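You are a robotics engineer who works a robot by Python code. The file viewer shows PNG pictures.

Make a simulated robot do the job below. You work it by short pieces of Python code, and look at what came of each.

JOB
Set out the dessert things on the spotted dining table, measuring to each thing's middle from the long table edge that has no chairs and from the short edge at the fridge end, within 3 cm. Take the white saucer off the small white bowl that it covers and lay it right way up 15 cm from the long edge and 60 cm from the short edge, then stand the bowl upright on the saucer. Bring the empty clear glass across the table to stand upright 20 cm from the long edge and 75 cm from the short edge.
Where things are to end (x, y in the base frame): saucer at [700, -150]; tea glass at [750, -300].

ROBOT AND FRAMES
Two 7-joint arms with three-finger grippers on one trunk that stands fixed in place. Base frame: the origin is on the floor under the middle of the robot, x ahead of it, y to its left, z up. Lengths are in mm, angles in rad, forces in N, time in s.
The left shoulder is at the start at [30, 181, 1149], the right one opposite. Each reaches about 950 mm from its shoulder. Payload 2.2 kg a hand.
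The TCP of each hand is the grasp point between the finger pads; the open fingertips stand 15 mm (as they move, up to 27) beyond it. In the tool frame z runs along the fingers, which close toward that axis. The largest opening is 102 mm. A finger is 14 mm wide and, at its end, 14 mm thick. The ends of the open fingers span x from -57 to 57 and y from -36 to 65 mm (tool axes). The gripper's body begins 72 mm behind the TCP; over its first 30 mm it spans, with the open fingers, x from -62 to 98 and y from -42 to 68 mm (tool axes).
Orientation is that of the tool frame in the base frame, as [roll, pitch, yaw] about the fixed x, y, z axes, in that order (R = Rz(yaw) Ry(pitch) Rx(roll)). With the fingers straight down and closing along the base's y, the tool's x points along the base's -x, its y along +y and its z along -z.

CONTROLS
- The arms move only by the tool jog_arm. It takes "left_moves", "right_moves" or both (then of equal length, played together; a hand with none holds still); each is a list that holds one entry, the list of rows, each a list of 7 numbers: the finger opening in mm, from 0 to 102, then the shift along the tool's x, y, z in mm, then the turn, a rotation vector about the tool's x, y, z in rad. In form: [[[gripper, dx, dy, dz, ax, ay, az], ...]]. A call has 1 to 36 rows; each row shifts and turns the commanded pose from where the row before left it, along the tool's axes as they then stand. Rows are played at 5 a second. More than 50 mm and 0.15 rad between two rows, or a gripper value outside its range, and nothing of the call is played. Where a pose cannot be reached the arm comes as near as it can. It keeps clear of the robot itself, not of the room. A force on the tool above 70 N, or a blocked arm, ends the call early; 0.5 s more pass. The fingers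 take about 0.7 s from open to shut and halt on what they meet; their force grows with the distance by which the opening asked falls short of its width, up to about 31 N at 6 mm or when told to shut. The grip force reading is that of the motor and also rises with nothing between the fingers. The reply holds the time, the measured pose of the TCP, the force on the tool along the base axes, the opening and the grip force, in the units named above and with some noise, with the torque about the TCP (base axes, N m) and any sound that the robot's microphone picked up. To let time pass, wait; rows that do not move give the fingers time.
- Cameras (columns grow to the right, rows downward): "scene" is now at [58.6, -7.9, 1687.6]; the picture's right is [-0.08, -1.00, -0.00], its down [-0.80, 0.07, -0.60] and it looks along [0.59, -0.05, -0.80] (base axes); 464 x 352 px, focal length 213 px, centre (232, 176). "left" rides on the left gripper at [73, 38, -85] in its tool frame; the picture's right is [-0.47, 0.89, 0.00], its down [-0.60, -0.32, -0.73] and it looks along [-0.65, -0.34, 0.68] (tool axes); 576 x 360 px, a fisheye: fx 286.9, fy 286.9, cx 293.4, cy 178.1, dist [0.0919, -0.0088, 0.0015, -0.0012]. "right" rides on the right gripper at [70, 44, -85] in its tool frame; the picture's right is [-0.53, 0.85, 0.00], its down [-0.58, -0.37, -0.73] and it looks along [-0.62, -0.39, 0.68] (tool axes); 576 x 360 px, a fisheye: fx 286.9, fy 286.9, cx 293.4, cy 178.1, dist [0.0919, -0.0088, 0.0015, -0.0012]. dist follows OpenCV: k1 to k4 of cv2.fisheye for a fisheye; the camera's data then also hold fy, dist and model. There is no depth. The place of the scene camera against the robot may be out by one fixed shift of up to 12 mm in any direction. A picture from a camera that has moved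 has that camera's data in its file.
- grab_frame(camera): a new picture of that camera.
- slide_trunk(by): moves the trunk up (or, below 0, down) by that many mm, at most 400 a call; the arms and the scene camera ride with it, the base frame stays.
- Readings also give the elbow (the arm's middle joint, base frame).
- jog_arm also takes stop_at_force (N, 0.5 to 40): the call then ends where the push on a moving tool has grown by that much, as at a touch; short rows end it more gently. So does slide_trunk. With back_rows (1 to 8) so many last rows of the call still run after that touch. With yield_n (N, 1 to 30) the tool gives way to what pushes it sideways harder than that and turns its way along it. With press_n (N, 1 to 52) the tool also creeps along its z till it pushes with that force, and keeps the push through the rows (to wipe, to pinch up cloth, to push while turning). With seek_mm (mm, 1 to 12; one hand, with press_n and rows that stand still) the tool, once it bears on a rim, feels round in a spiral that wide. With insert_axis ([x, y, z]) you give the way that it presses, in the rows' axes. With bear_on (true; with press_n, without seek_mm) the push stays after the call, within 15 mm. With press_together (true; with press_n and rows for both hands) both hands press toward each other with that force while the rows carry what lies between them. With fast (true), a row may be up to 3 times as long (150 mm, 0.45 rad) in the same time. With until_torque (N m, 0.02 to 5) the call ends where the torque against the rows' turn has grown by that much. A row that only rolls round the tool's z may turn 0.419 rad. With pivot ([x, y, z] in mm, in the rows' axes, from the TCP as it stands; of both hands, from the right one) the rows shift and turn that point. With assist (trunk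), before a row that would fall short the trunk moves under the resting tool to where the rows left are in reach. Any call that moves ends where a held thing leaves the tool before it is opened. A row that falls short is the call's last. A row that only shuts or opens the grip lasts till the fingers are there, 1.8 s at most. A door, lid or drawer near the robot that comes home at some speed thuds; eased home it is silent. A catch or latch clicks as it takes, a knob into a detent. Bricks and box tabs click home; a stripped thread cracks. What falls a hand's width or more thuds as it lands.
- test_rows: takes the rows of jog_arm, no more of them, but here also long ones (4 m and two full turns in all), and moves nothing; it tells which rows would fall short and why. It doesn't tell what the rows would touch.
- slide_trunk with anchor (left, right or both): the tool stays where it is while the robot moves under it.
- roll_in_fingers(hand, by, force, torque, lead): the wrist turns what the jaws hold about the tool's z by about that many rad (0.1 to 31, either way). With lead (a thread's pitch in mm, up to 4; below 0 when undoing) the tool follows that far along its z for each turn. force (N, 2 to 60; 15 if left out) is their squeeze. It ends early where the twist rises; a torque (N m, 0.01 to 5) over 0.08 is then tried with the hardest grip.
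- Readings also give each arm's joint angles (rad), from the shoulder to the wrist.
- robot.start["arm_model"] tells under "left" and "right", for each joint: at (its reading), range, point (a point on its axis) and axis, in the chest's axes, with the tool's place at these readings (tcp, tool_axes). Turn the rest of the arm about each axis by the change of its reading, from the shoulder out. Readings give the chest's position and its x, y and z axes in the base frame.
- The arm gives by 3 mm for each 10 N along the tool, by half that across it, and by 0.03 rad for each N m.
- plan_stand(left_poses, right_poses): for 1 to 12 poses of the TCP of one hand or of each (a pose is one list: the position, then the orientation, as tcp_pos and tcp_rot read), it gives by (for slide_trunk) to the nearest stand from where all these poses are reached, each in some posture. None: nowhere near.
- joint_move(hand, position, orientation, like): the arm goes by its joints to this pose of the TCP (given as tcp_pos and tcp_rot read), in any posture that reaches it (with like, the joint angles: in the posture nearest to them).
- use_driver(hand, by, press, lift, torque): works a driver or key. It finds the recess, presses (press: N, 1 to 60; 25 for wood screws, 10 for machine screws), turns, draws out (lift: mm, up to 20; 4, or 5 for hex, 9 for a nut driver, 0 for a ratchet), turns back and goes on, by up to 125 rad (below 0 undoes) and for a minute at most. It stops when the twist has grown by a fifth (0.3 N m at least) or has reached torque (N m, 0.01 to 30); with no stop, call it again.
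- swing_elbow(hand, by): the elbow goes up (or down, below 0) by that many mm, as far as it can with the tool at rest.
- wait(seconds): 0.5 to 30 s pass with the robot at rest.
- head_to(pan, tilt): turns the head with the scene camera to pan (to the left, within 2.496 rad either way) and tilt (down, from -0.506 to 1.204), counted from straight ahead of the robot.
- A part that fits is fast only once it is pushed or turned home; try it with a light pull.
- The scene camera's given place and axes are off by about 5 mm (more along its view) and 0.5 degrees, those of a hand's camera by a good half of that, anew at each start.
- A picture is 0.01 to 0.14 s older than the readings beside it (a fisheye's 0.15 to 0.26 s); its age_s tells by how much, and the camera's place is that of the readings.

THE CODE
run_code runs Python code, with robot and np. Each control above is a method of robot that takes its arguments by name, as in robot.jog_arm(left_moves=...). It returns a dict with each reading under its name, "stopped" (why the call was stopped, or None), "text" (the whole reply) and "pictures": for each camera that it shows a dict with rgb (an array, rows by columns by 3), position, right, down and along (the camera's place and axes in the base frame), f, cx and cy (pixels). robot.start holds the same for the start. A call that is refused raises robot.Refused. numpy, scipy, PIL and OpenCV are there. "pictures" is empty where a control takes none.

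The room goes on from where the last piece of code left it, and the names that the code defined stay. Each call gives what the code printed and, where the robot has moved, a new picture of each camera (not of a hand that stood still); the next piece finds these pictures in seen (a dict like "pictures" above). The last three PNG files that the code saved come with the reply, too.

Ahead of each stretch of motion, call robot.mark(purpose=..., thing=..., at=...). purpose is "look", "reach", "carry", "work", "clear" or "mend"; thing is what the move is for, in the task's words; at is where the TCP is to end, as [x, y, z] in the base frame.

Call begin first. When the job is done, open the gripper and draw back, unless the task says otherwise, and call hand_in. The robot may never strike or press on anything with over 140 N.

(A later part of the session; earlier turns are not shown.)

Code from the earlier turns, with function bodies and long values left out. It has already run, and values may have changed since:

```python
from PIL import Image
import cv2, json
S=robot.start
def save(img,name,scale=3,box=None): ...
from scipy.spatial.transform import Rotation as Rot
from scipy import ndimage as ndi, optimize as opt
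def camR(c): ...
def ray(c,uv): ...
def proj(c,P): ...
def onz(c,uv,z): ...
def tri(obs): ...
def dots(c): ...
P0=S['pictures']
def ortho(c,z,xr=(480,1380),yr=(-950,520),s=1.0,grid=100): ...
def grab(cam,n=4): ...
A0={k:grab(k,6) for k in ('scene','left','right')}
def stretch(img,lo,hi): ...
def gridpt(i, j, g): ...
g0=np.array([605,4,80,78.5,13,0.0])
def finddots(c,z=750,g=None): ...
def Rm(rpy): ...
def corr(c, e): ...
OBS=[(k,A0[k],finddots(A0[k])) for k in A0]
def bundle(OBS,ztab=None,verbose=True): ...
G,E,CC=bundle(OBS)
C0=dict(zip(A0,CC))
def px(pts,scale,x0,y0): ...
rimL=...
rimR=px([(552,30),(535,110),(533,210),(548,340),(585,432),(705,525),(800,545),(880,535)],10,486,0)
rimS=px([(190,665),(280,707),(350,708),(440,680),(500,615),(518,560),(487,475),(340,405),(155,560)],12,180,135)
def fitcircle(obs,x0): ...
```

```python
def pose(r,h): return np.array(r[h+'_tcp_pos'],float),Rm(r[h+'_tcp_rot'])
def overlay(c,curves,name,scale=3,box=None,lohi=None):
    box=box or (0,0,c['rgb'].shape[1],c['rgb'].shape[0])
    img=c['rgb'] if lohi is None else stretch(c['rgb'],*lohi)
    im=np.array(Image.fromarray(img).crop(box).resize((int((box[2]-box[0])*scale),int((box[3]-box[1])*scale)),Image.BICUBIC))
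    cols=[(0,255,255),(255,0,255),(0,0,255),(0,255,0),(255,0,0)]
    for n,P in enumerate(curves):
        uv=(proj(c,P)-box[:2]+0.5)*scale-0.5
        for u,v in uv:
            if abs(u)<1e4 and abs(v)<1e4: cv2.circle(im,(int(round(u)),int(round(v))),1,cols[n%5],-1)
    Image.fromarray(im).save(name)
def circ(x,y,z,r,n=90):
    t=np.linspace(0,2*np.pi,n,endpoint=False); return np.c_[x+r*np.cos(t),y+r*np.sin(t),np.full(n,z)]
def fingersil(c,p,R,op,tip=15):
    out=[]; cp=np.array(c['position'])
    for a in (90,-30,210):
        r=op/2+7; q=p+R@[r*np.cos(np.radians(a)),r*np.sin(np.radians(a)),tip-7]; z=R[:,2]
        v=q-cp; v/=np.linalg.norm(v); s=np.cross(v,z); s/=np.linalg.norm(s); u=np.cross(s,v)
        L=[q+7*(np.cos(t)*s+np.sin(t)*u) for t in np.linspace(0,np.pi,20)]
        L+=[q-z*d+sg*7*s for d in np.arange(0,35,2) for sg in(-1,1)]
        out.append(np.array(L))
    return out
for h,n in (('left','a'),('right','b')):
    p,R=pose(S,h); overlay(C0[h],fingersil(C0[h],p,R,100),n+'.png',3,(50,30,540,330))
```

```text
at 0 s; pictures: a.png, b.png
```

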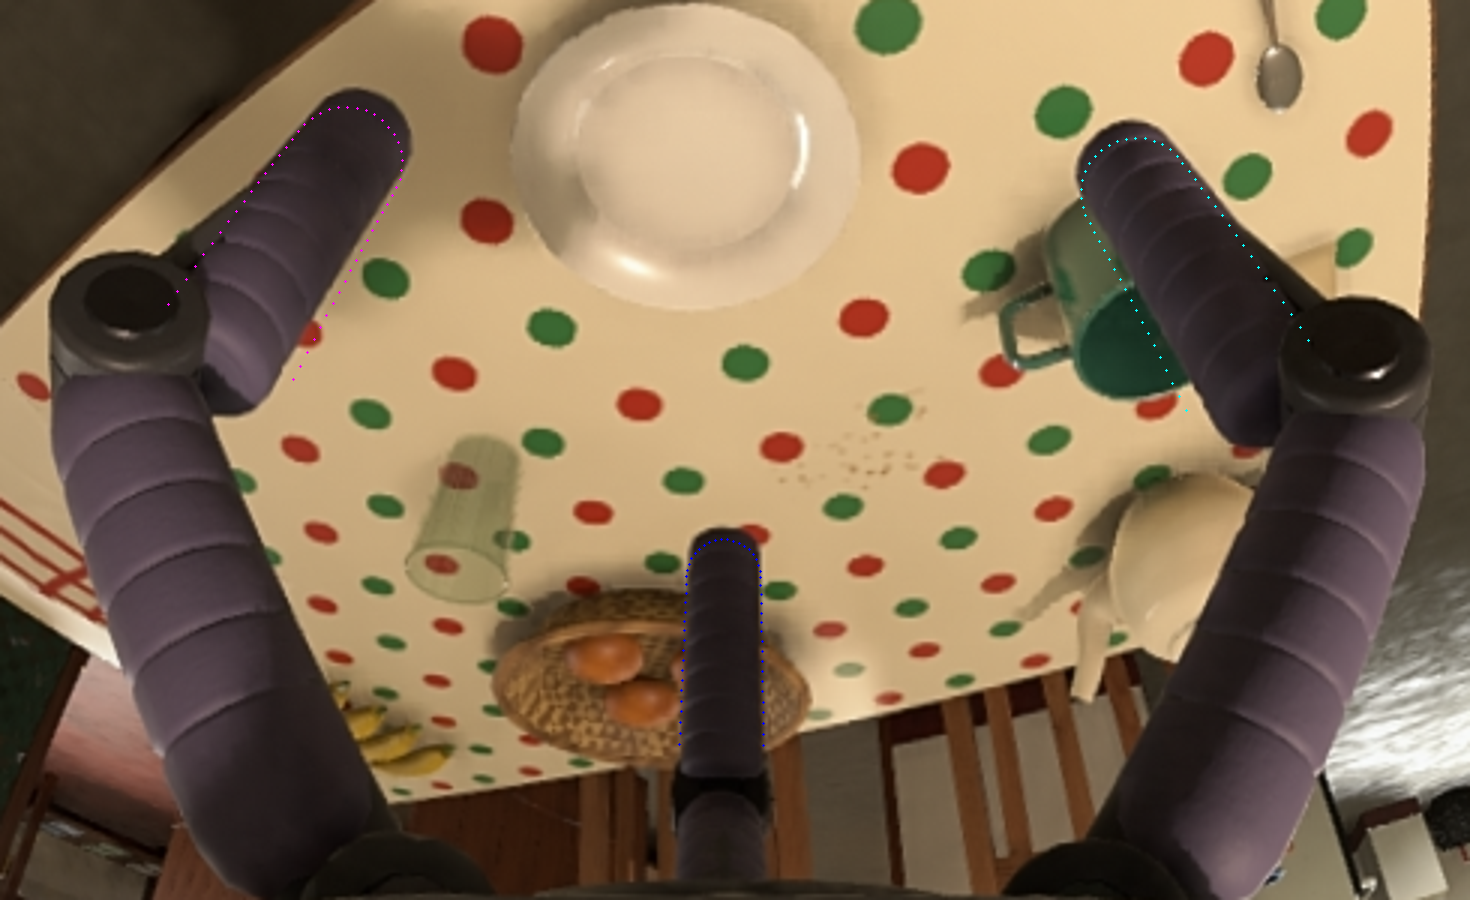

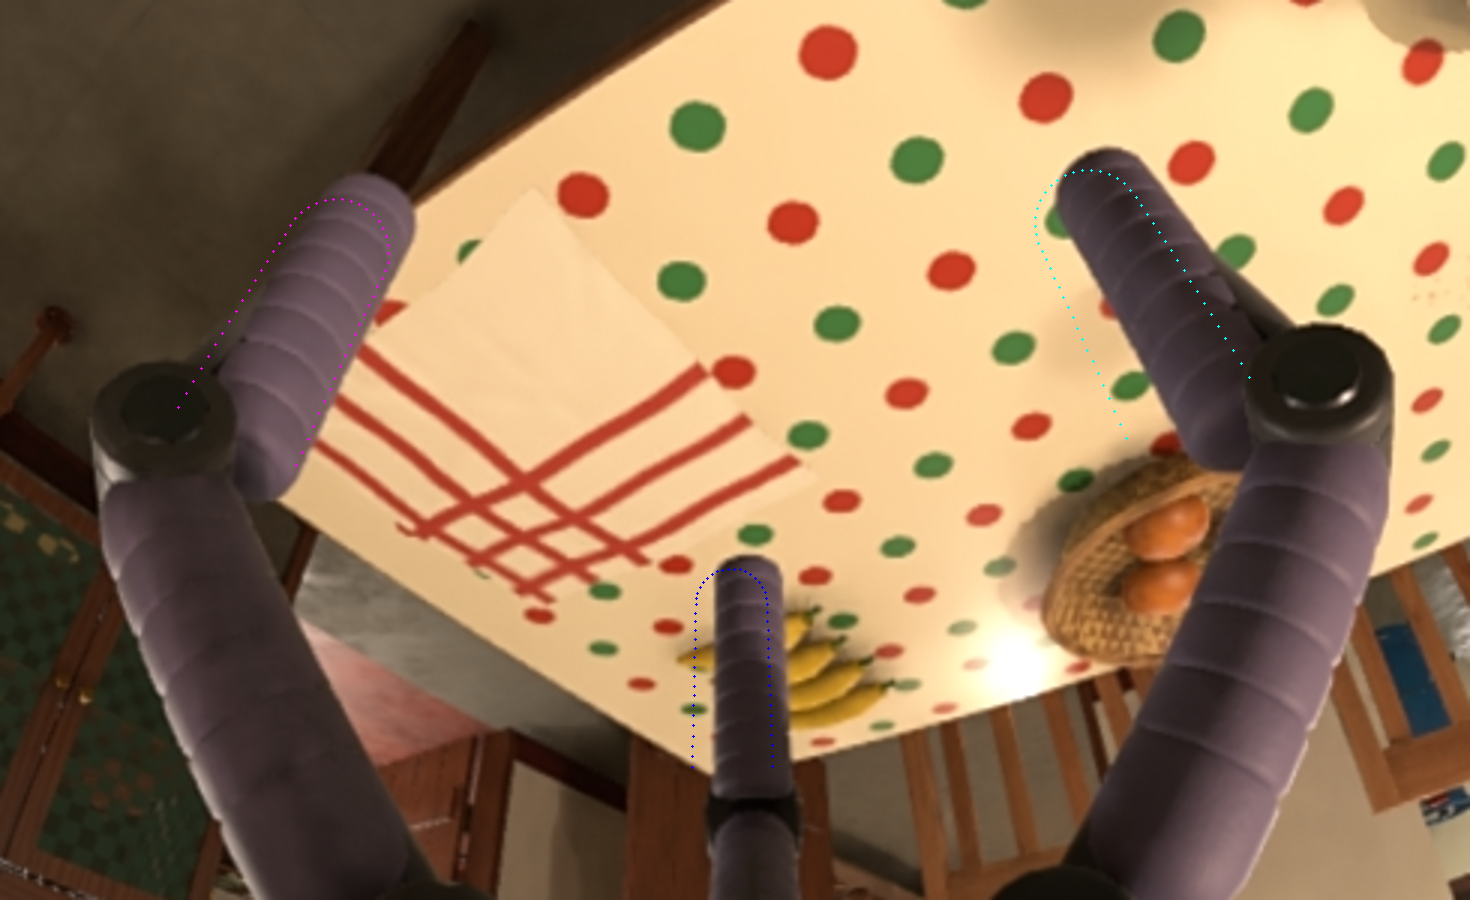

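```python
def finger_edges(c,p,R,op,tip=15):
    im=c['rgb'].astype(np.float32); pts=[]
    cp=np.array(c['position'])
    for fi,a in enumerate((90,-30,210)):
        r=op/2+7; q=p+R@[r*np.cos(np.radians(a)),r*np.sin(np.radians(a)),tip-7]; z=R[:,2]
        v=q-cp; v/=np.linalg.norm(v); s=np.cross(v,z); s/=np.linalg.norm(s); u=np.cross(s,v)
        segs=[(q,np.cos(t)*s+np.sin(t)*u) for t in np.linspace(0,np.pi,12)]+[(q-z*d,sg*s) for d in np.arange(2,16,2) for sg in(-1,1)]
        for o,dv in segs:
            uv=proj(c,o+np.linspace(2,13.5,70)[:,None]*dv).astype(np.float32)
            col=cv2.remap(im,uv[None,:,0],uv[None,:,1],cv2.INTER_LINEAR)[0]
            g=np.minimum(col[:,0],col[:,1])
            if g[-6:].min()<135 or g[0]>115: continue
            k=np.argmax(np.gradient(ndi.gaussian_filter1d(g,2)))
            if k<3 or k>62 or g[min(k+7,69):].min()<130: continue
            pts.append((fi,*uv[k]))
    return np.array(pts)
def finger_res(c,p,R,pts,m):  # m: radius at tip, toe, tip z, corner radius, finger radius
    d=ray(c,pts[:,1:])@R; o=(np.array(c['position'])-p)@R
    a=np.radians(np.array([90,-30,210]))[pts[:,0].astype(int)]
    er=np.c_[np.cos(a),np.sin(a),0*a]; T=er*m[0]+[0,0,m[2]]; ax=-er*np.sin(m[1])+np.array([0,0,np.cos(m[1])])
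    t=np.linalg.norm(T-o,axis=1)[:,None]+np.arange(-35,10,0.1)[None]
    X=o+d[:,None]*t[...,None]-T[:,None]; h=(X*ax[:,None]).sum(2); rr=np.linalg.norm(X-h[...,None]*ax[:,None],axis=2)
    q1=rr-(m[4]-m[3]); q2=h+m[3]
    sd=np.hypot(np.maximum(q1,0),np.maximum(q2,0))+np.minimum(np.maximum(q1,q2),0)-m[3]
    return sd.min(1)
FE={h:finger_edges(C0[h],*pose(S,h),100) for h in('left','right')}
print({h:np.bincount(FE[h][:,0].astype(int)) for h in FE})
def bundle(OBS,ztab=None,verbose=True):
    idx={'scene':7,'left':13,'right':19}
    def res(x):
        r=[]
        for n,(k,c,d) in enumerate(OBS):
            e=x[idx[k]:idx[k]+6]+x[25+6*n:31+6*n]
            cc=corr(c,e)
            if len(d):
                P=np.c_[gridpt(d[:,0],d[:,1],x[:6]),np.full(len(d),x[6])]
                r.append(((proj(cc,P)-d[:,2:])/0.25).ravel())
            r.append(x[25+6*n:31+6*n]/np.array([.4]*3+[.002]*3))
        r.append(x[7:13]/np.array([8,8,10,.009,.009,.009]))
        for k in('left','right'):
            r.append(x[idx[k]:idx[k]+6]/np.array([3,3,4,.005,.005,.005]))
            r.append(finger_res(corr(A0[k],x[idx[k]:idx[k]+6]),*pose(S,k),FE[k],x[-5:])/0.5)
        r.append((x[-5:]-[57,0,15.5,3,7])/[1,.05,1,1.5,.3])
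        r.append([x[5]/0.001])
        if ztab: r.append([(x[6]-ztab)/0.5])
        return np.concatenate(r)
    x=np.r_[g0,750,np.zeros(18+6*len(OBS)),57,0,15,3,7]
    s=opt.least_squares(res,x,loss='soft_l1',f_scale=2,x_scale='jac',max_nfev=40); x=s.x
    sd=np.sqrt(np.diag(np.linalg.inv(s.jac.T@s.jac)))
    if verbose:
        print('grid',np.round(x[:7],3),'sd',np.round(sd[:7],2),'rms',np.sqrt(np.mean(s.fun**2)),'finger',np.round(x[-5:],3))
        for k in idx: print(k,np.round(x[idx[k]:idx[k]+6],4),np.round(sd[idx[k]:idx[k]+3],1))
    return x[:7],{k:x[idx[k]:idx[k]+6] for k in idx},[corr(c,x[idx[k]:idx[k]+6]+x[25+6*n:31+6*n]) for n,(k,c,d) in enumerate(OBS)]
G,E,CC=bundle(OBS); C0=dict(zip(A0,CC))
sc,_=fitcircle([(C0['left'],rimL,1),(C0['right'],rimR,.7),(C0['scene'],rimS,.3)],[680,70,815,75]); print('saucer',sc)
wellL=px([(300,520),(335,400),(450,300),(580,270),(740,310),(850,420),(880,530),(840,680),(760,755),(620,790),(450,765),(350,690)],8,205,15)
for z in (810,805,800,795):
    W=onz(C0['left'],wellL,z); s=opt.least_squares(lambda x:np.linalg.norm(W[:,:2]-x[:2],axis=1)-x[2],[680,70,45]); print(z,s.x)
bowlR=px([(465,20),(470,130),(490,200),(520,265)],10,486,0)
for z in range(750,815,10): print(z,np.round(np.linalg.norm(onz(C0['right'],bowlR,z)[:,:2]-sc[:2],axis=1),1))
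gr=px([(182,640),(220,580),(340,555),(480,585),(570,655),(595,720),(540,775),(440,795),(310,770),(220,710)],12,170,165)
gb=px([(375,165),(420,128),(490,118),(570,140),(625,190),(637,230)],12,170,165)
for z,pts in ((G[6],gb),(845,gr),(850,gr),(855,gr)):
    W=onz(C0['left'],pts,z); s=opt.least_squares(lambda x:np.linalg.norm(W[:,:2]-x[:2],axis=1)-x[2],[838,-188,25]); print(z,s.x)
```

```text
{'left': array([13,  3, 11]), 'right': array([23, 10, 12])}
grid [605.83    3.136  79.022  77.599  12.73   -0.    755.586] sd [1.16 0.7  0.16 0.14 0.12 0.   1.95] rms 0.7670440889168365 finger [56.266  0.033 15.483  2.779  6.831]
scene [ 0.9757  1.8709 -7.6775  0.0002 -0.0037 -0.0081] [2.3 2.1 2.4]
left [-0.0481  2.8157  4.673  -0.0034 -0.0032 -0.0025] [0.3 0.9 1.8]
right [-3.7056 -1.2235 -0.0698  0.0022  0.0048  0.0041] [0.3 0.9 1.9]
saucer [682.62568506  68.5627361  818.32007243  75.93086738]
810 [681.67549857  68.49213185  48.79314659]
805 [683.91447946  66.94197783  49.50761678]
800 [686.15346045  65.39182369  50.22208699]
795 [688.39244161  63.84166937  50.9365572 ]
750 [35.9 43.1 49.6 57.9]
760 [42.9 46.8 50.8 56.5]
770 [50.6 52.  53.6 56.8]
780 [58.6 58.1 57.9 58.8]
790 [66.9 65.  63.3 62.2]
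800 [75.3 72.5 69.6 67. ]
810 [83.9 80.3 76.6 72.7]
755.5858500971834 [ 836.04298413 -185.35528955   23.79730431]
845 [ 846.66760329 -197.15988742   34.238524  ]
850 [ 841.48104815 -191.09854678   33.67991772]
855 [ 836.29449304 -185.03720618   33.12131145]
at 0 s; pictures: none, as the robot has not moved
```

```python
from scipy.spatial.transform import Slerp
from scipy.interpolate import PchipInterpolator, CubicSpline
def Rside(yaw,pitch,roll=0):
    y,p=np.radians([yaw,pitch]); h=np.array([np.cos(y),np.sin(y),0]); Z=np.array([0,0,1.])
    z=h*np.cos(p)-Z*np.sin(p); yy=h*np.sin(p)+Z*np.cos(p)
    return np.array([np.cross(yy,z),yy,z]).T@Rot.from_euler('z',roll,degrees=True).as_matrix()
def torows(p,R,poses):
    rows=[]
    for q,Q,g in poses:
        rows.append([float(g),*map(float,R.T@(q-p)),*map(float,Rot.from_matrix(R.T@Q).as_rotvec())]); p,R=q,Q
    return rows
def path(p,R,g,q,Q,g2,via=(),n=None,vmax=38,wmax=0.12,rs=(0,1)):
    # eased Bezier path; via = control points; rs = part of the way in which the hand turns
    from math import comb
    C=np.array([p,*via,q],float); m=len(C)-1
    u=np.linspace(0,1,400); B=sum(comb(m,i)*(u**i*(1-u)**(m-i))[:,None]*C[i] for i in range(m+1))
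    L=np.r_[0,np.cumsum(np.linalg.norm(np.diff(B,axis=0),axis=1))]+u*1e-6
    rv=Rot.from_matrix(R.T@Q).as_rotvec()
    for k in ([n] if n else range(2,60)):
        t=(np.arange(k)+.5)/k; v=np.minimum(1,np.minimum(t,1-t)/0.22); s=np.cumsum(v)/v.sum()
        sr=np.clip((s-rs[0])/(rs[1]-rs[0]),0,1)
        if np.diff(np.r_[0,s]).max()*L[-1]<=vmax and np.diff(np.r_[0,sr]).max()*np.linalg.norm(rv)<=wmax: break
    return [(np.array([np.interp(a*L[-1],L,B[:,i]) for i in range(3)]),R@Rot.from_rotvec(rv*b).as_matrix(),g+(g2-g)*a) for a,b in zip(s,sr)]
def show(r,hands=('left','right')):
    print('t',r['t'],'stopped',r['stopped'])
    for h in hands:
        p,R=pose(r,h)
        print(h,p,'z',np.round(R[:,2],3),'y',np.round(R[:,1],3),'F',r[h+'_wrist_force'],'T',r[h+'_wrist_torque'],'op',r[h+'_opening'],'gf',r[h+'_grasp_force'],'\n  q',r[h+'_joint angles'],'elbow',r[h+'_elbow'])
pL,RL=pose(S,'left')
for yaw in (0,-15,-30,-45,-60):
    Q=Rside(yaw,22); h=np.array([np.cos(np.radians(yaw)),np.sin(np.radians(yaw)),0])
    gp=np.array([sc[0],sc[1],820])-h*88; pre=gp-h*60+[0,0,12]; pl=np.array([700,-150,777])-h*88
    ps=path(pL,RL,100,pre,Q,50)+[(gp,Q,50),(gp+[0,0,45],Q,0),(pl+[0,0,80],Q,0),(pl,Q,0),(pl-Q[:,2]*50,Q,0)]
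    r=robot.test_rows(left_moves=[torows(pL,RL,ps)])
    print(yaw,len(ps),r['text'])
```

```text
0 26 left hand would fall short: row 20, 21, 22 (row 20: joint 5 at its end (1 is at the shoulder); short by 4.0 mm and 0.035 rad; another posture of the arm reaches the last pose; with assist the robot looks for a place from which the rows are in reach)
-15 28 left hand would fall short: row 18, 19, 20, 21, 22, 23, 24, 25, 26 (row 18: joint 3, 5 at its end (1 is at the shoulder); short by 14.0 mm and 0.122 rad; another posture of the arm reaches the last pose; with assist the robot looks for a place from which the rows are in reach)
-30 30 left hand would fall short: row 17, 18, 19, 20, 21, 22, 23, 24, 25, 26, 27, 28, 29, 30 (row 17: joint 3, 5 at its end (1 is at the shoulder); short by 12.0 mm and 0.122 rad; another posture of the arm reaches the last pose; with assist the robot looks for a place from which the rows are in reach)
-45 32 left hand would fall short: row 16, 17, 18, 19, 20, 21, 22, 23, 24, 25, 26, 27, 28, 29, 30, 31, 32 (row 16: joint 3, 5 at its end (1 is at the shoulder); short by 7.0 mm and 0.07 rad; another posture of the arm reaches the last pose; with assist the robot looks for a place from which the rows are in reach)
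-60 34 every row is in reach
at 0 s; pictures: scene
```

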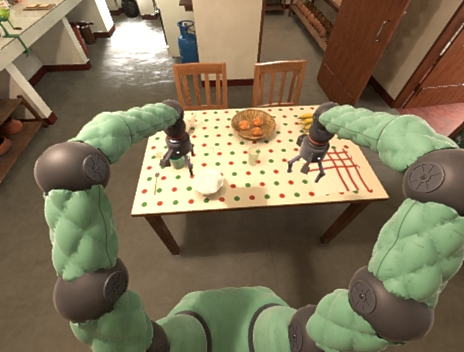

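```python
AM=S['arm_model']
def fk(h,q,chest=None):
    m=AM[h]; R=np.eye(3); t=np.zeros(3); pts=[]
    for i in range(7):
        a=np.array(m['axis'][i]); a/=np.linalg.norm(a); p=np.array(m['point'][i])
        pts.append(R@p+t)
        Ri=Rot.from_rotvec(a*(q[i]-m['at'][i])).as_matrix()
        t=t+R@(p-Ri@p); R=R@Ri
    cp=np.array(S['chest position'] if chest is None else chest); CA=np.array(S['chest axes']).T
    P=CA@(R@np.array(m['tcp'])+t)+cp; T=CA@R@np.array(m['tool_axes']).T
    return P,T,np.array(pts)@CA.T+cp
print(fk('left',S['left_joint angles']))
def ik(h,p,R,q0,chest=None,w=3):
    rg=np.array(AM[h]['range']); q0=np.clip(q0,rg[:,0]+1e-3,rg[:,1]-1e-3)
    def res(q):
        P,T,_=fk(h,q,chest); return np.r_[P-p,300*Rot.from_matrix(R.T@T).as_rotvec(),w*(q-q0)]
    s=opt.least_squares(res,q0,bounds=(rg[:,0],rg[:,1]),max_nfev=60); return s.x,np.linalg.norm(s.fun[:6])
for yaw in (15,0,-30,-45,-60,-75,-90):
    Q=Rside(yaw,22); h=np.array([np.cos(np.radians(yaw)),np.sin(np.radians(yaw)),0])
    gp=np.array([sc[0],sc[1],820])-h*88; pre=gp-h*60+[0,0,12]; pl=np.array([700,-150,777])-h*88
    ps=path(pL,RL,100,pre,Q,50)+[(gp,Q,50),(gp+[0,0,45],Q,0),(pl+[0,0,80],Q,0),(pl,Q,0),(pl-Q[:,2]*50,Q,0)]
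    q=np.array(S['left_joint angles']); print('yaw',yaw)
    for i,(p,R,g) in enumerate(ps):
        q,e=ik('left',p,R,q)
        if i in(len(ps)-6,len(ps)-5,len(ps)-2): print(' ',np.round(q,2),round(e,1),'elbow',np.round(fk('left',q)[2][3]),'wrist',np.round(fk('left',q)[2][5]))
```

```text
(array([ 593.63835152,  138.987445  , 1071.53497567]), array([[-1.0000196 ,  0.00029104,  0.00174705],
       [ 0.00029605,  1.0000003 ,  0.00000171],
       [-0.00174702,  0.00000176, -1.0000199 ]]), array([[  30.41006   ,  123.67266   ,  991.37404   ],
       [  30.44070488,  181.19410223, 1148.70449283],
       [ 131.0626528 ,  219.61338421, 1301.84417679],
       [ 281.28291259,  236.33970368, 1418.73263009],
       [ 394.22778973,  210.79590972, 1402.31368859],
       [ 593.2187721 ,  139.04995862, 1300.03964019],
       [ 593.34904534,  138.99207544, 1230.03818114]]))
yaw 15
  [-0.36  0.82  0.9   1.5  -2.42  1.36  1.28] 0.0 elbow [ 327.   97. 1243.] wrist [335. -25. 918.]
  [-0.26  0.9   0.83  1.38 -2.5   1.27  1.2 ] 0.0 elbow [ 345.  121. 1225.] wrist [393.  -9. 906.]
  [-0.64  1.46  0.51  0.89 -2.03  1.16  0.96] 0.0 elbow [ 305.  -43. 1138.] wrist [ 410. -228.  863.]
yaw 0
  [-0.11  0.26  1.66  1.09 -2.86  1.08  1.15] 5.0 elbow [ 240.  188. 1234.] wrist [323.  63. 920.]
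  [-0.08  0.39  1.66  0.81 -2.86  0.93  1.11] 5.9 elbow [ 250.  183. 1206.] wrist [384.  62. 908.]
  [-0.52  1.09  1.21  0.52 -2.37  0.96  0.96] 0.0 elbow [ 273.   27. 1134.] wrist [ 400. -150.  863.]
yaw -30
  [-0.02 -0.04  1.66  1.08 -2.86  0.46  0.78] 142.5 elbow [ 209.  225. 1281.] wrist [ 391.  120. 1004.]
  [-0.04  0.19  1.66  0.76 -2.86  0.38  0.77] 129.6 elbow [ 235.  207. 1242.] wrist [443. 105. 983.]
  [-0.32  0.84  1.66  0.11 -2.86  0.48  0.95] 57.1 elbow [ 241.  100. 1127.] wrist [438. -56. 888.]
yaw -45
  [ 0.49  0.35  1.37  0.89 -1.56 -0.83 -1.2 ] 0.0 elbow [ 245.  327. 1213.] wrist [428. 323. 918.]
  [ 0.38  0.5   1.32  0.77 -1.48 -0.77 -1.19] 0.0 elbow [ 274.  301. 1191.] wrist [471. 281. 906.]
  [-0.03  0.85  1.36  0.46 -0.95 -0.61 -1.41] 0.0 elbow [ 298.  167. 1134.] wrist [488.  62. 863.]
yaw -60
  [ 0.51  0.57  1.32  0.45 -2.03 -1.04 -0.82] 0.0 elbow [ 263.  326. 1163.] wrist [503. 380. 918.]
  [ 0.42  0.68  1.28  0.39 -1.97 -0.97 -0.8 ] 0.0 elbow [ 284.  299. 1147.] wrist [533. 328. 906.]
  [ 0.06  0.99  1.27  0.22 -1.65 -0.71 -0.88] 0.0 elbow [ 308.  181. 1101.] wrist [550. 110. 863.]
yaw -75
  [ 0.49  1.18  0.13  1.05 -2.21 -1.18 -0.84] 0.0 elbow [ 351.  371. 1167.] wrist [590. 416. 918.]
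  [ 0.41  1.22  0.15  1.04 -2.15 -1.11 -0.85] 0.0 elbow [ 367.  340. 1158.] wrist [605. 358. 906.]
  [ 0.1   1.42  0.2   0.93 -1.87 -0.88 -0.9 ] 0.0 elbow [ 399.  210. 1120.] wrist [622. 140. 863.]
yaw -90
  [ 0.45  1.75 -0.2   0.31  0.74  1.67  2.63] 7.1 elbow [ 366.  309. 1030.] wrist [675. 426. 921.]
  [ 0.38  1.64 -0.1   0.48  0.76  1.52  2.56] 0.1 elbow [ 379.  296. 1058.] wrist [683. 368. 906.]
  [ 0.1   1.95 -0.19  0.32  0.87  1.3   2.69] 2.3 elbow [ 379.  166. 1003.] wrist [697. 150. 864.]
at 0 s; pictures: none, as the robot has not moved
```

```python
YAW=-45; Q=Rside(YAW,24); hd=np.array([np.cos(np.radians(YAW)),np.sin(np.radians(YAW)),0])
gp=np.array([sc[0],sc[1],820])-hd*88; pre=gp-hd*55+[0,0,8]; pl=np.array([700,-150,777])-hd*88
q0=np.array(S['left_joint angles']); q1,e=ik('left',pre,Q,np.array([.5,.85,.5,1.2,-1.5,-.8,-1.2])); print(np.round(q1,2),e)
def jpath(h,p,R,g,q0,p1,R1,g1,q1,n,chest=None):
    t=(np.arange(n)+.5)/n; v=np.minimum(1,np.minimum(t,1-t)/0.22); s=np.cumsum(v)/v.sum()
    Pa,Ta,_=fk(h,q0,chest); Pb,Tb,_=fk(h,q1,chest); out=[]
    for a in s:
        P,T,_=fk(h,q0+(q1-q0)*a,chest)
        rv=(1-a)*Rot.from_matrix(Ta.T@R).as_rotvec()+a*Rot.from_matrix(Tb.T@R1).as_rotvec()
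        out.append((P+(1-a)*(p-Pa)+a*(p1-Pb),(Rot.from_matrix(T)*Rot.from_rotvec(rv)).as_matrix(),g+(g1-g)*a))
    return out
ps=jpath('left',pL,RL,100,q0,pre,Q,45,q1,26)
rows=torows(pL,RL,ps)
for (p,R,g),r in zip(ps,rows): print(np.round(p),np.round(R[:,2],2),round(np.linalg.norm(r[1:4])),round(np.linalg.norm(r[4:]),3))
print(robot.test_rows(left_moves=[torows(pL,RL,ps+[(gp,Q,50),(gp+[0,0,45],Q,0),(pl+[0,0,80],Q,0),(pl,Q,0),(pl-Q[:,2]*50,Q,0)])])['text'])
```

```text
[ 0.47  0.66  0.7   1.45 -1.36 -0.81 -1.48] 0.038282367098594026
[ 599.  140. 1066.] [ 0.  0. -1.] 3 0.01
[ 603.  144. 1061.] [ 0.02  0.   -1.  ] 8 0.03
[ 609.  150. 1052.] [ 0.05  0.01 -1.  ] 13 0.05
[ 618.  158. 1039.] [ 0.08  0.02 -1.  ] 17 0.071
[ 629.  168. 1024.] [ 0.13  0.02 -0.99] 21 0.093
[ 641.  180. 1006.] [ 0.18  0.03 -0.98] 25 0.116
[652. 191. 988.] [ 0.24  0.03 -0.97] 24 0.123
[661. 201. 971.] [ 0.29  0.02 -0.96] 22 0.125
[668. 209. 954.] [ 0.35  0.01 -0.94] 20 0.127
[674. 216. 938.] [ 0.39 -0.01 -0.92] 18 0.128
[678. 221. 923.] [ 0.44 -0.03 -0.9 ] 16 0.129
[680. 224. 909.] [ 0.48 -0.06 -0.87] 15 0.13
[681. 226. 895.] [ 0.52 -0.1  -0.85] 14 0.13
[679. 226. 882.] [ 0.55 -0.14 -0.82] 13 0.13
[676. 224. 871.] [ 0.58 -0.18 -0.79] 12 0.129
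[671. 221. 860.] [ 0.61 -0.23 -0.76] 12 0.128
[663. 216. 851.] [ 0.63 -0.29 -0.72] 13 0.127
[654. 210. 843.] [ 0.64 -0.35 -0.68] 13 0.126
[644. 204. 836.] [ 0.65 -0.41 -0.64] 14 0.124
[631. 196. 831.] [ 0.66 -0.47 -0.59] 15 0.123
[617. 188. 828.] [ 0.66 -0.52 -0.54] 16 0.117
[605. 182. 827.] [ 0.66 -0.57 -0.5 ] 14 0.094
[595. 176. 827.] [ 0.65 -0.6  -0.46] 11 0.073
[588. 173. 827.] [ 0.65 -0.63 -0.43] 8 0.052
[583. 170. 828.] [ 0.65 -0.64 -0.41] 5 0.031
[582. 170. 828.] [ 0.65 -0.65 -0.41] 2 0.01
every row is in reach
at 0 s; pictures: scene
```

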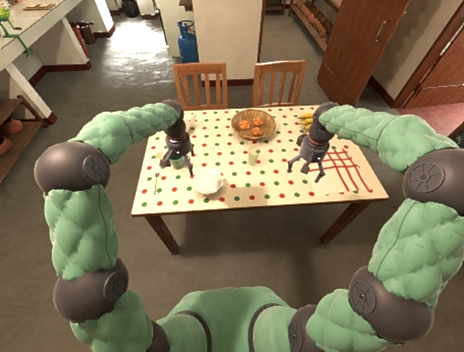

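```python
tail=[(gp,Q,50),(gp+[0,0,45],Q,0),(pl+[0,0,80],Q,0),(pl,Q,0),(pl-Q[:,2]*50,Q,0)]
st=path(pL,RL,100,pre,Q,45,via=[(600,190,900)],n=24)
pj=jpath('left',pL,RL,100,q0,pre,Q,45,q1,24)
ps2=[(a[0],b[1],a[2]) for a,b in zip(st,pj)]
print(robot.test_rows(left_moves=[torows(pL,RL,ps2+tail)])['text'])
q=q0.copy()
for (p,R,g),r in zip(ps2,torows(pL,RL,ps2)):
    q,e=ik('left',p,R,q); print(np.round(p),np.round(q,2),round(e,1),round(np.linalg.norm(r[4:]),3))
```

```text
every row is in reach
[ 597.  139. 1067.] [-0.16  0.59  0.15  1.38 -0.39  1.11  0.34] 0.0 0.012
[ 597.  140. 1063.] [-0.16  0.58  0.15  1.4  -0.4   1.08  0.32] 0.0 0.035
[ 597.  142. 1057.] [-0.15  0.56  0.17  1.43 -0.43  1.03  0.29] 0.0 0.059
[ 598.  144. 1049.] [-0.15  0.54  0.19  1.47 -0.47  0.96  0.25] 0.0 0.084
[ 598.  147. 1038.] [-0.14  0.51  0.21  1.52 -0.52  0.87  0.2 ] 0.0 0.11
[ 598.  151. 1026.] [-0.13  0.48  0.24  1.57 -0.59  0.76  0.14] 0.0 0.132
[ 598.  154. 1013.] [-0.12  0.46  0.27  1.62 -0.68  0.66  0.09] 0.0 0.134
[ 597.  157. 1000.] [-0.1   0.43  0.3   1.66 -0.77  0.56  0.05] 0.0 0.137
[597. 160. 988.] [-0.08  0.41  0.34  1.69 -0.89  0.46  0.03] 0.0 0.138
[597. 163. 975.] [-0.05  0.39  0.4   1.71 -1.03  0.36  0.02] 0.0 0.14
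[597. 166. 962.] [-0.01  0.34  0.5   1.69 -1.21  0.28  0.05] 0.0 0.14
[596. 168. 949.] [ 0.02  0.27  0.66  1.62 -1.4   0.19  0.08] 0.1 0.14
[595. 170. 936.] [ 0.07  0.16  0.88  1.5  -1.55  0.11  0.07] 0.1 0.14
[595. 172. 923.] [ 0.11  0.06  1.11  1.34 -1.65  0.02  0.  ] 0.1 0.14
[594. 174. 910.] [ 0.16 -0.02  1.31  1.19 -1.69 -0.08 -0.12] 0.1 0.139
[593. 175. 897.] [ 0.21 -0.06  1.46  1.05 -1.7  -0.18 -0.26] 0.0 0.137
[591. 175. 884.] [ 0.27 -0.07  1.57  0.94 -1.69 -0.29 -0.41] 0.0 0.136
[590. 175. 871.] [ 0.32 -0.04  1.64  0.83 -1.69 -0.41 -0.56] 0.0 0.134
[588. 175. 858.] [ 0.37  0.03  1.66  0.76 -1.67 -0.52 -0.72] 0.0 0.132
[586. 174. 847.] [ 0.41  0.1   1.66  0.7  -1.67 -0.62 -0.84] 0.0 0.111
[584. 172. 839.] [ 0.44  0.17  1.66  0.65 -1.68 -0.7  -0.92] 0.0 0.085
[583. 171. 833.] [ 0.46  0.22  1.65  0.61 -1.68 -0.75 -0.97] 0.0 0.061
[582. 170. 829.] [ 0.47  0.25  1.65  0.58 -1.68 -0.79 -1.  ] 0.0 0.036
[582. 170. 828.] [ 0.47  0.26  1.65  0.58 -1.68 -0.8  -1.02] 0.0 0.012
at 0 s; pictures: scene
```

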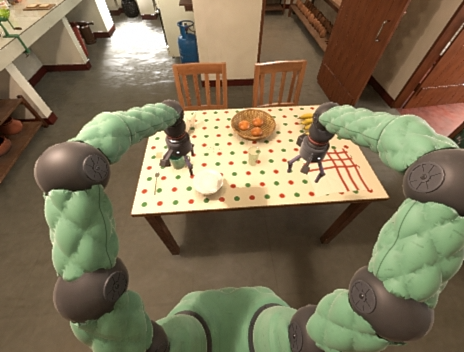

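```python
robot.mark(purpose='reach',thing='white saucer',at=[float(v) for v in gp])
r=robot.jog_arm(left_moves=[torows(pL,RL,ps2)]); show(r); print(r['text'])
A1={k:grab(k,5) for k in('left','scene')}; r1=r
save(A1['left']['rgb'],'a.png',2.5); save(A1['scene']['rgb'],'b.png',5,(80,100,340,280))
```

```text
t 5.9 stopped None
left [581.6 171.7 829.1] z [ 0.646 -0.644 -0.409] y [ 0.29  -0.289  0.913] F [-0.1, -0.1, 0.1] T [0.0, 0.01, 0.0] op 44.4 gf 0.1 
  q [0.471, 0.274, 1.501, 0.778, -1.614, -0.789, -1.117] elbow [230.9, 315.0, 1210.3]
right [ 513.5 -305.2 1094.2] z [-0.001  0.001 -1.   ] y [0.001 1.    0.001] F [0.3, 0.1, -0.5] T [-0.01, 0.02, 0.02] op 99.4 gf 0.0 
  q [0.115, 0.236, 0.213, 1.6, -0.394, 1.084, 0.07] elbow [186.0, -314.1, 1452.6]
t: 5.9
left_tcp_pos: [581.6, 171.7, 829.1]
left_tcp_rot: [1.992, 0.0, 0.787]
left_wrist_force: [-0.1, -0.1, 0.1]
left_wrist_torque: [0.0, 0.01, 0.0]
left_opening: 44.4
left_grasp_force: 0.1
left_joint angles: [0.471, 0.274, 1.501, 0.778, -1.614, -0.789, -1.117]
left_elbow: [230.9, 315.0, 1210.3]
right_tcp_pos: [513.5, -305.2, 1094.2]
right_tcp_rot: [3.141, -0.001, 3.141]
right_wrist_force: [0.3, 0.1, -0.5]
right_wrist_torque: [-0.01, 0.02, 0.02]
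right_opening: 99.4
right_grasp_force: 0.0
right_joint angles: [0.115, 0.236, 0.213, 1.6, -0.394, 1.084, 0.07]
right_elbow: [186.0, -314.1, 1452.6]
left joints allow a turn about the tool's z of: [1.92, -4.538]
trunk travel left (down, up): [-233.0, 307.0]
chest position: [3.2, 0.4, 1146.3]
chest axes: [[1.0, 0.0, -0.0029], [0.0, 1.0, 0.0], [0.0029, 0.0, 1.0]]
head pan, tilt: [-0.084, 0.929]
at 6 s; pictures: scene, left, a.png, b.png
```

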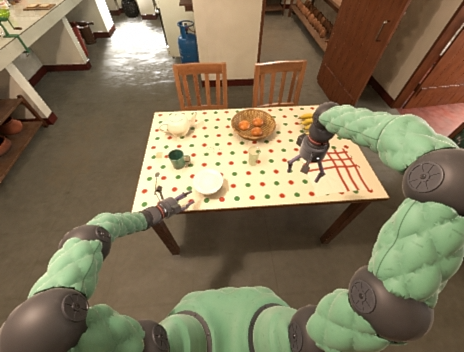

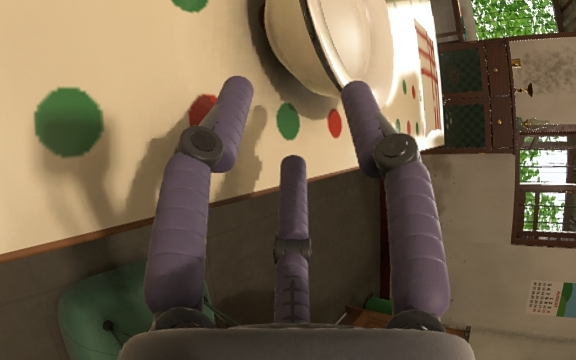

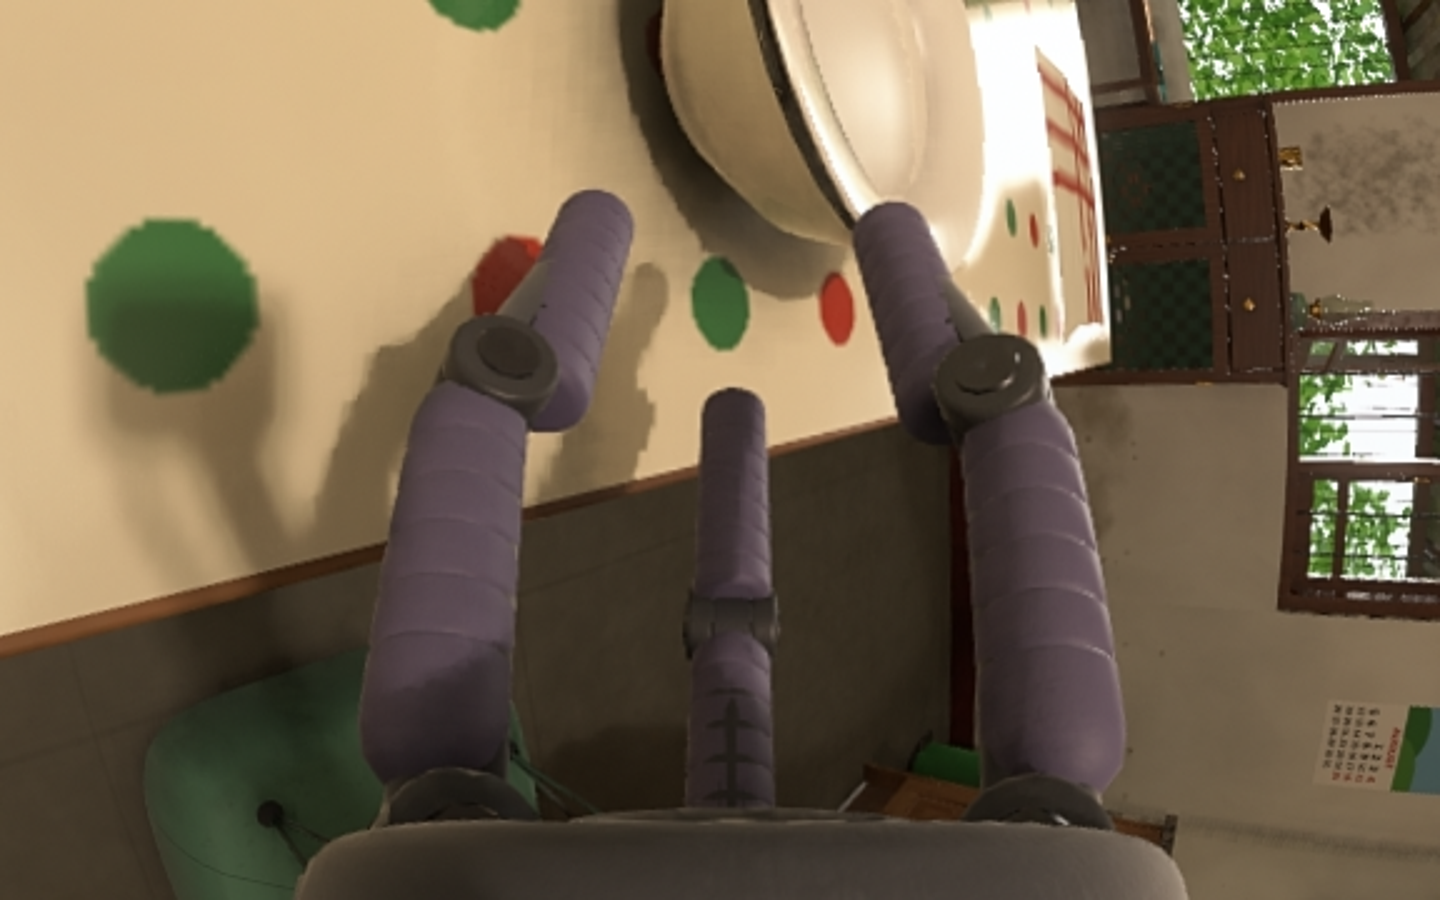

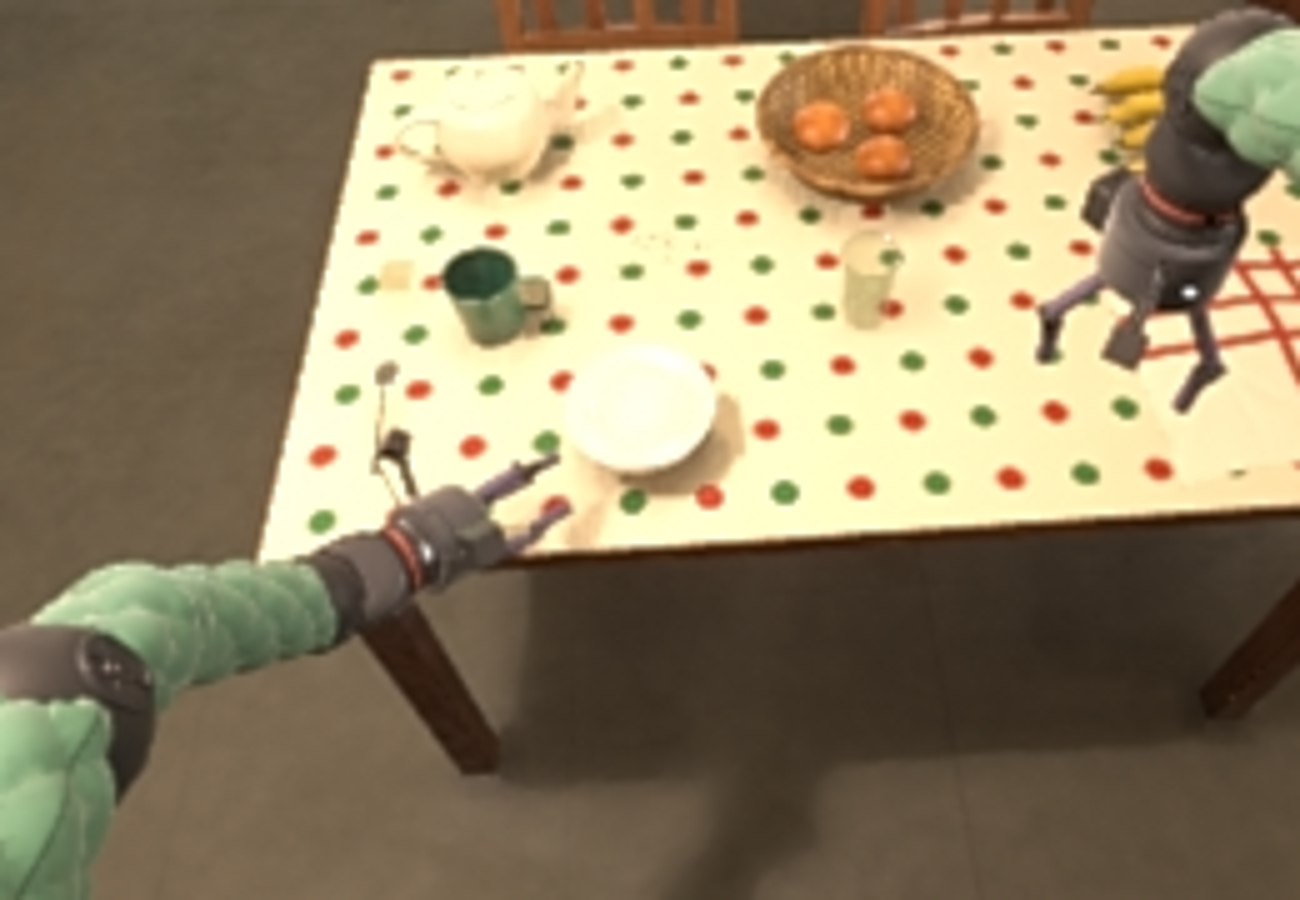

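```python
g0=G[:6].copy()
c=corr(A1['left'],E['left'])
d1=finddots(c,G[6]); print(d1)
Image.fromarray(ortho(c,G[6],(520,800),(-400,260),0.5,50)).save('a.png')
overlay(c,[circ(*sc,n=120),circ(sc[0],sc[1],808,49)],'b.png',8,(240,0,410,125))
save(A1['left']['rgb'],'c.png',8,(240,0,410,125))
print(c['position'])
```

```text
[]
[584.67856729 262.07687642 895.92652468]
at 6 s; pictures: a.png, b.png, c.png
```

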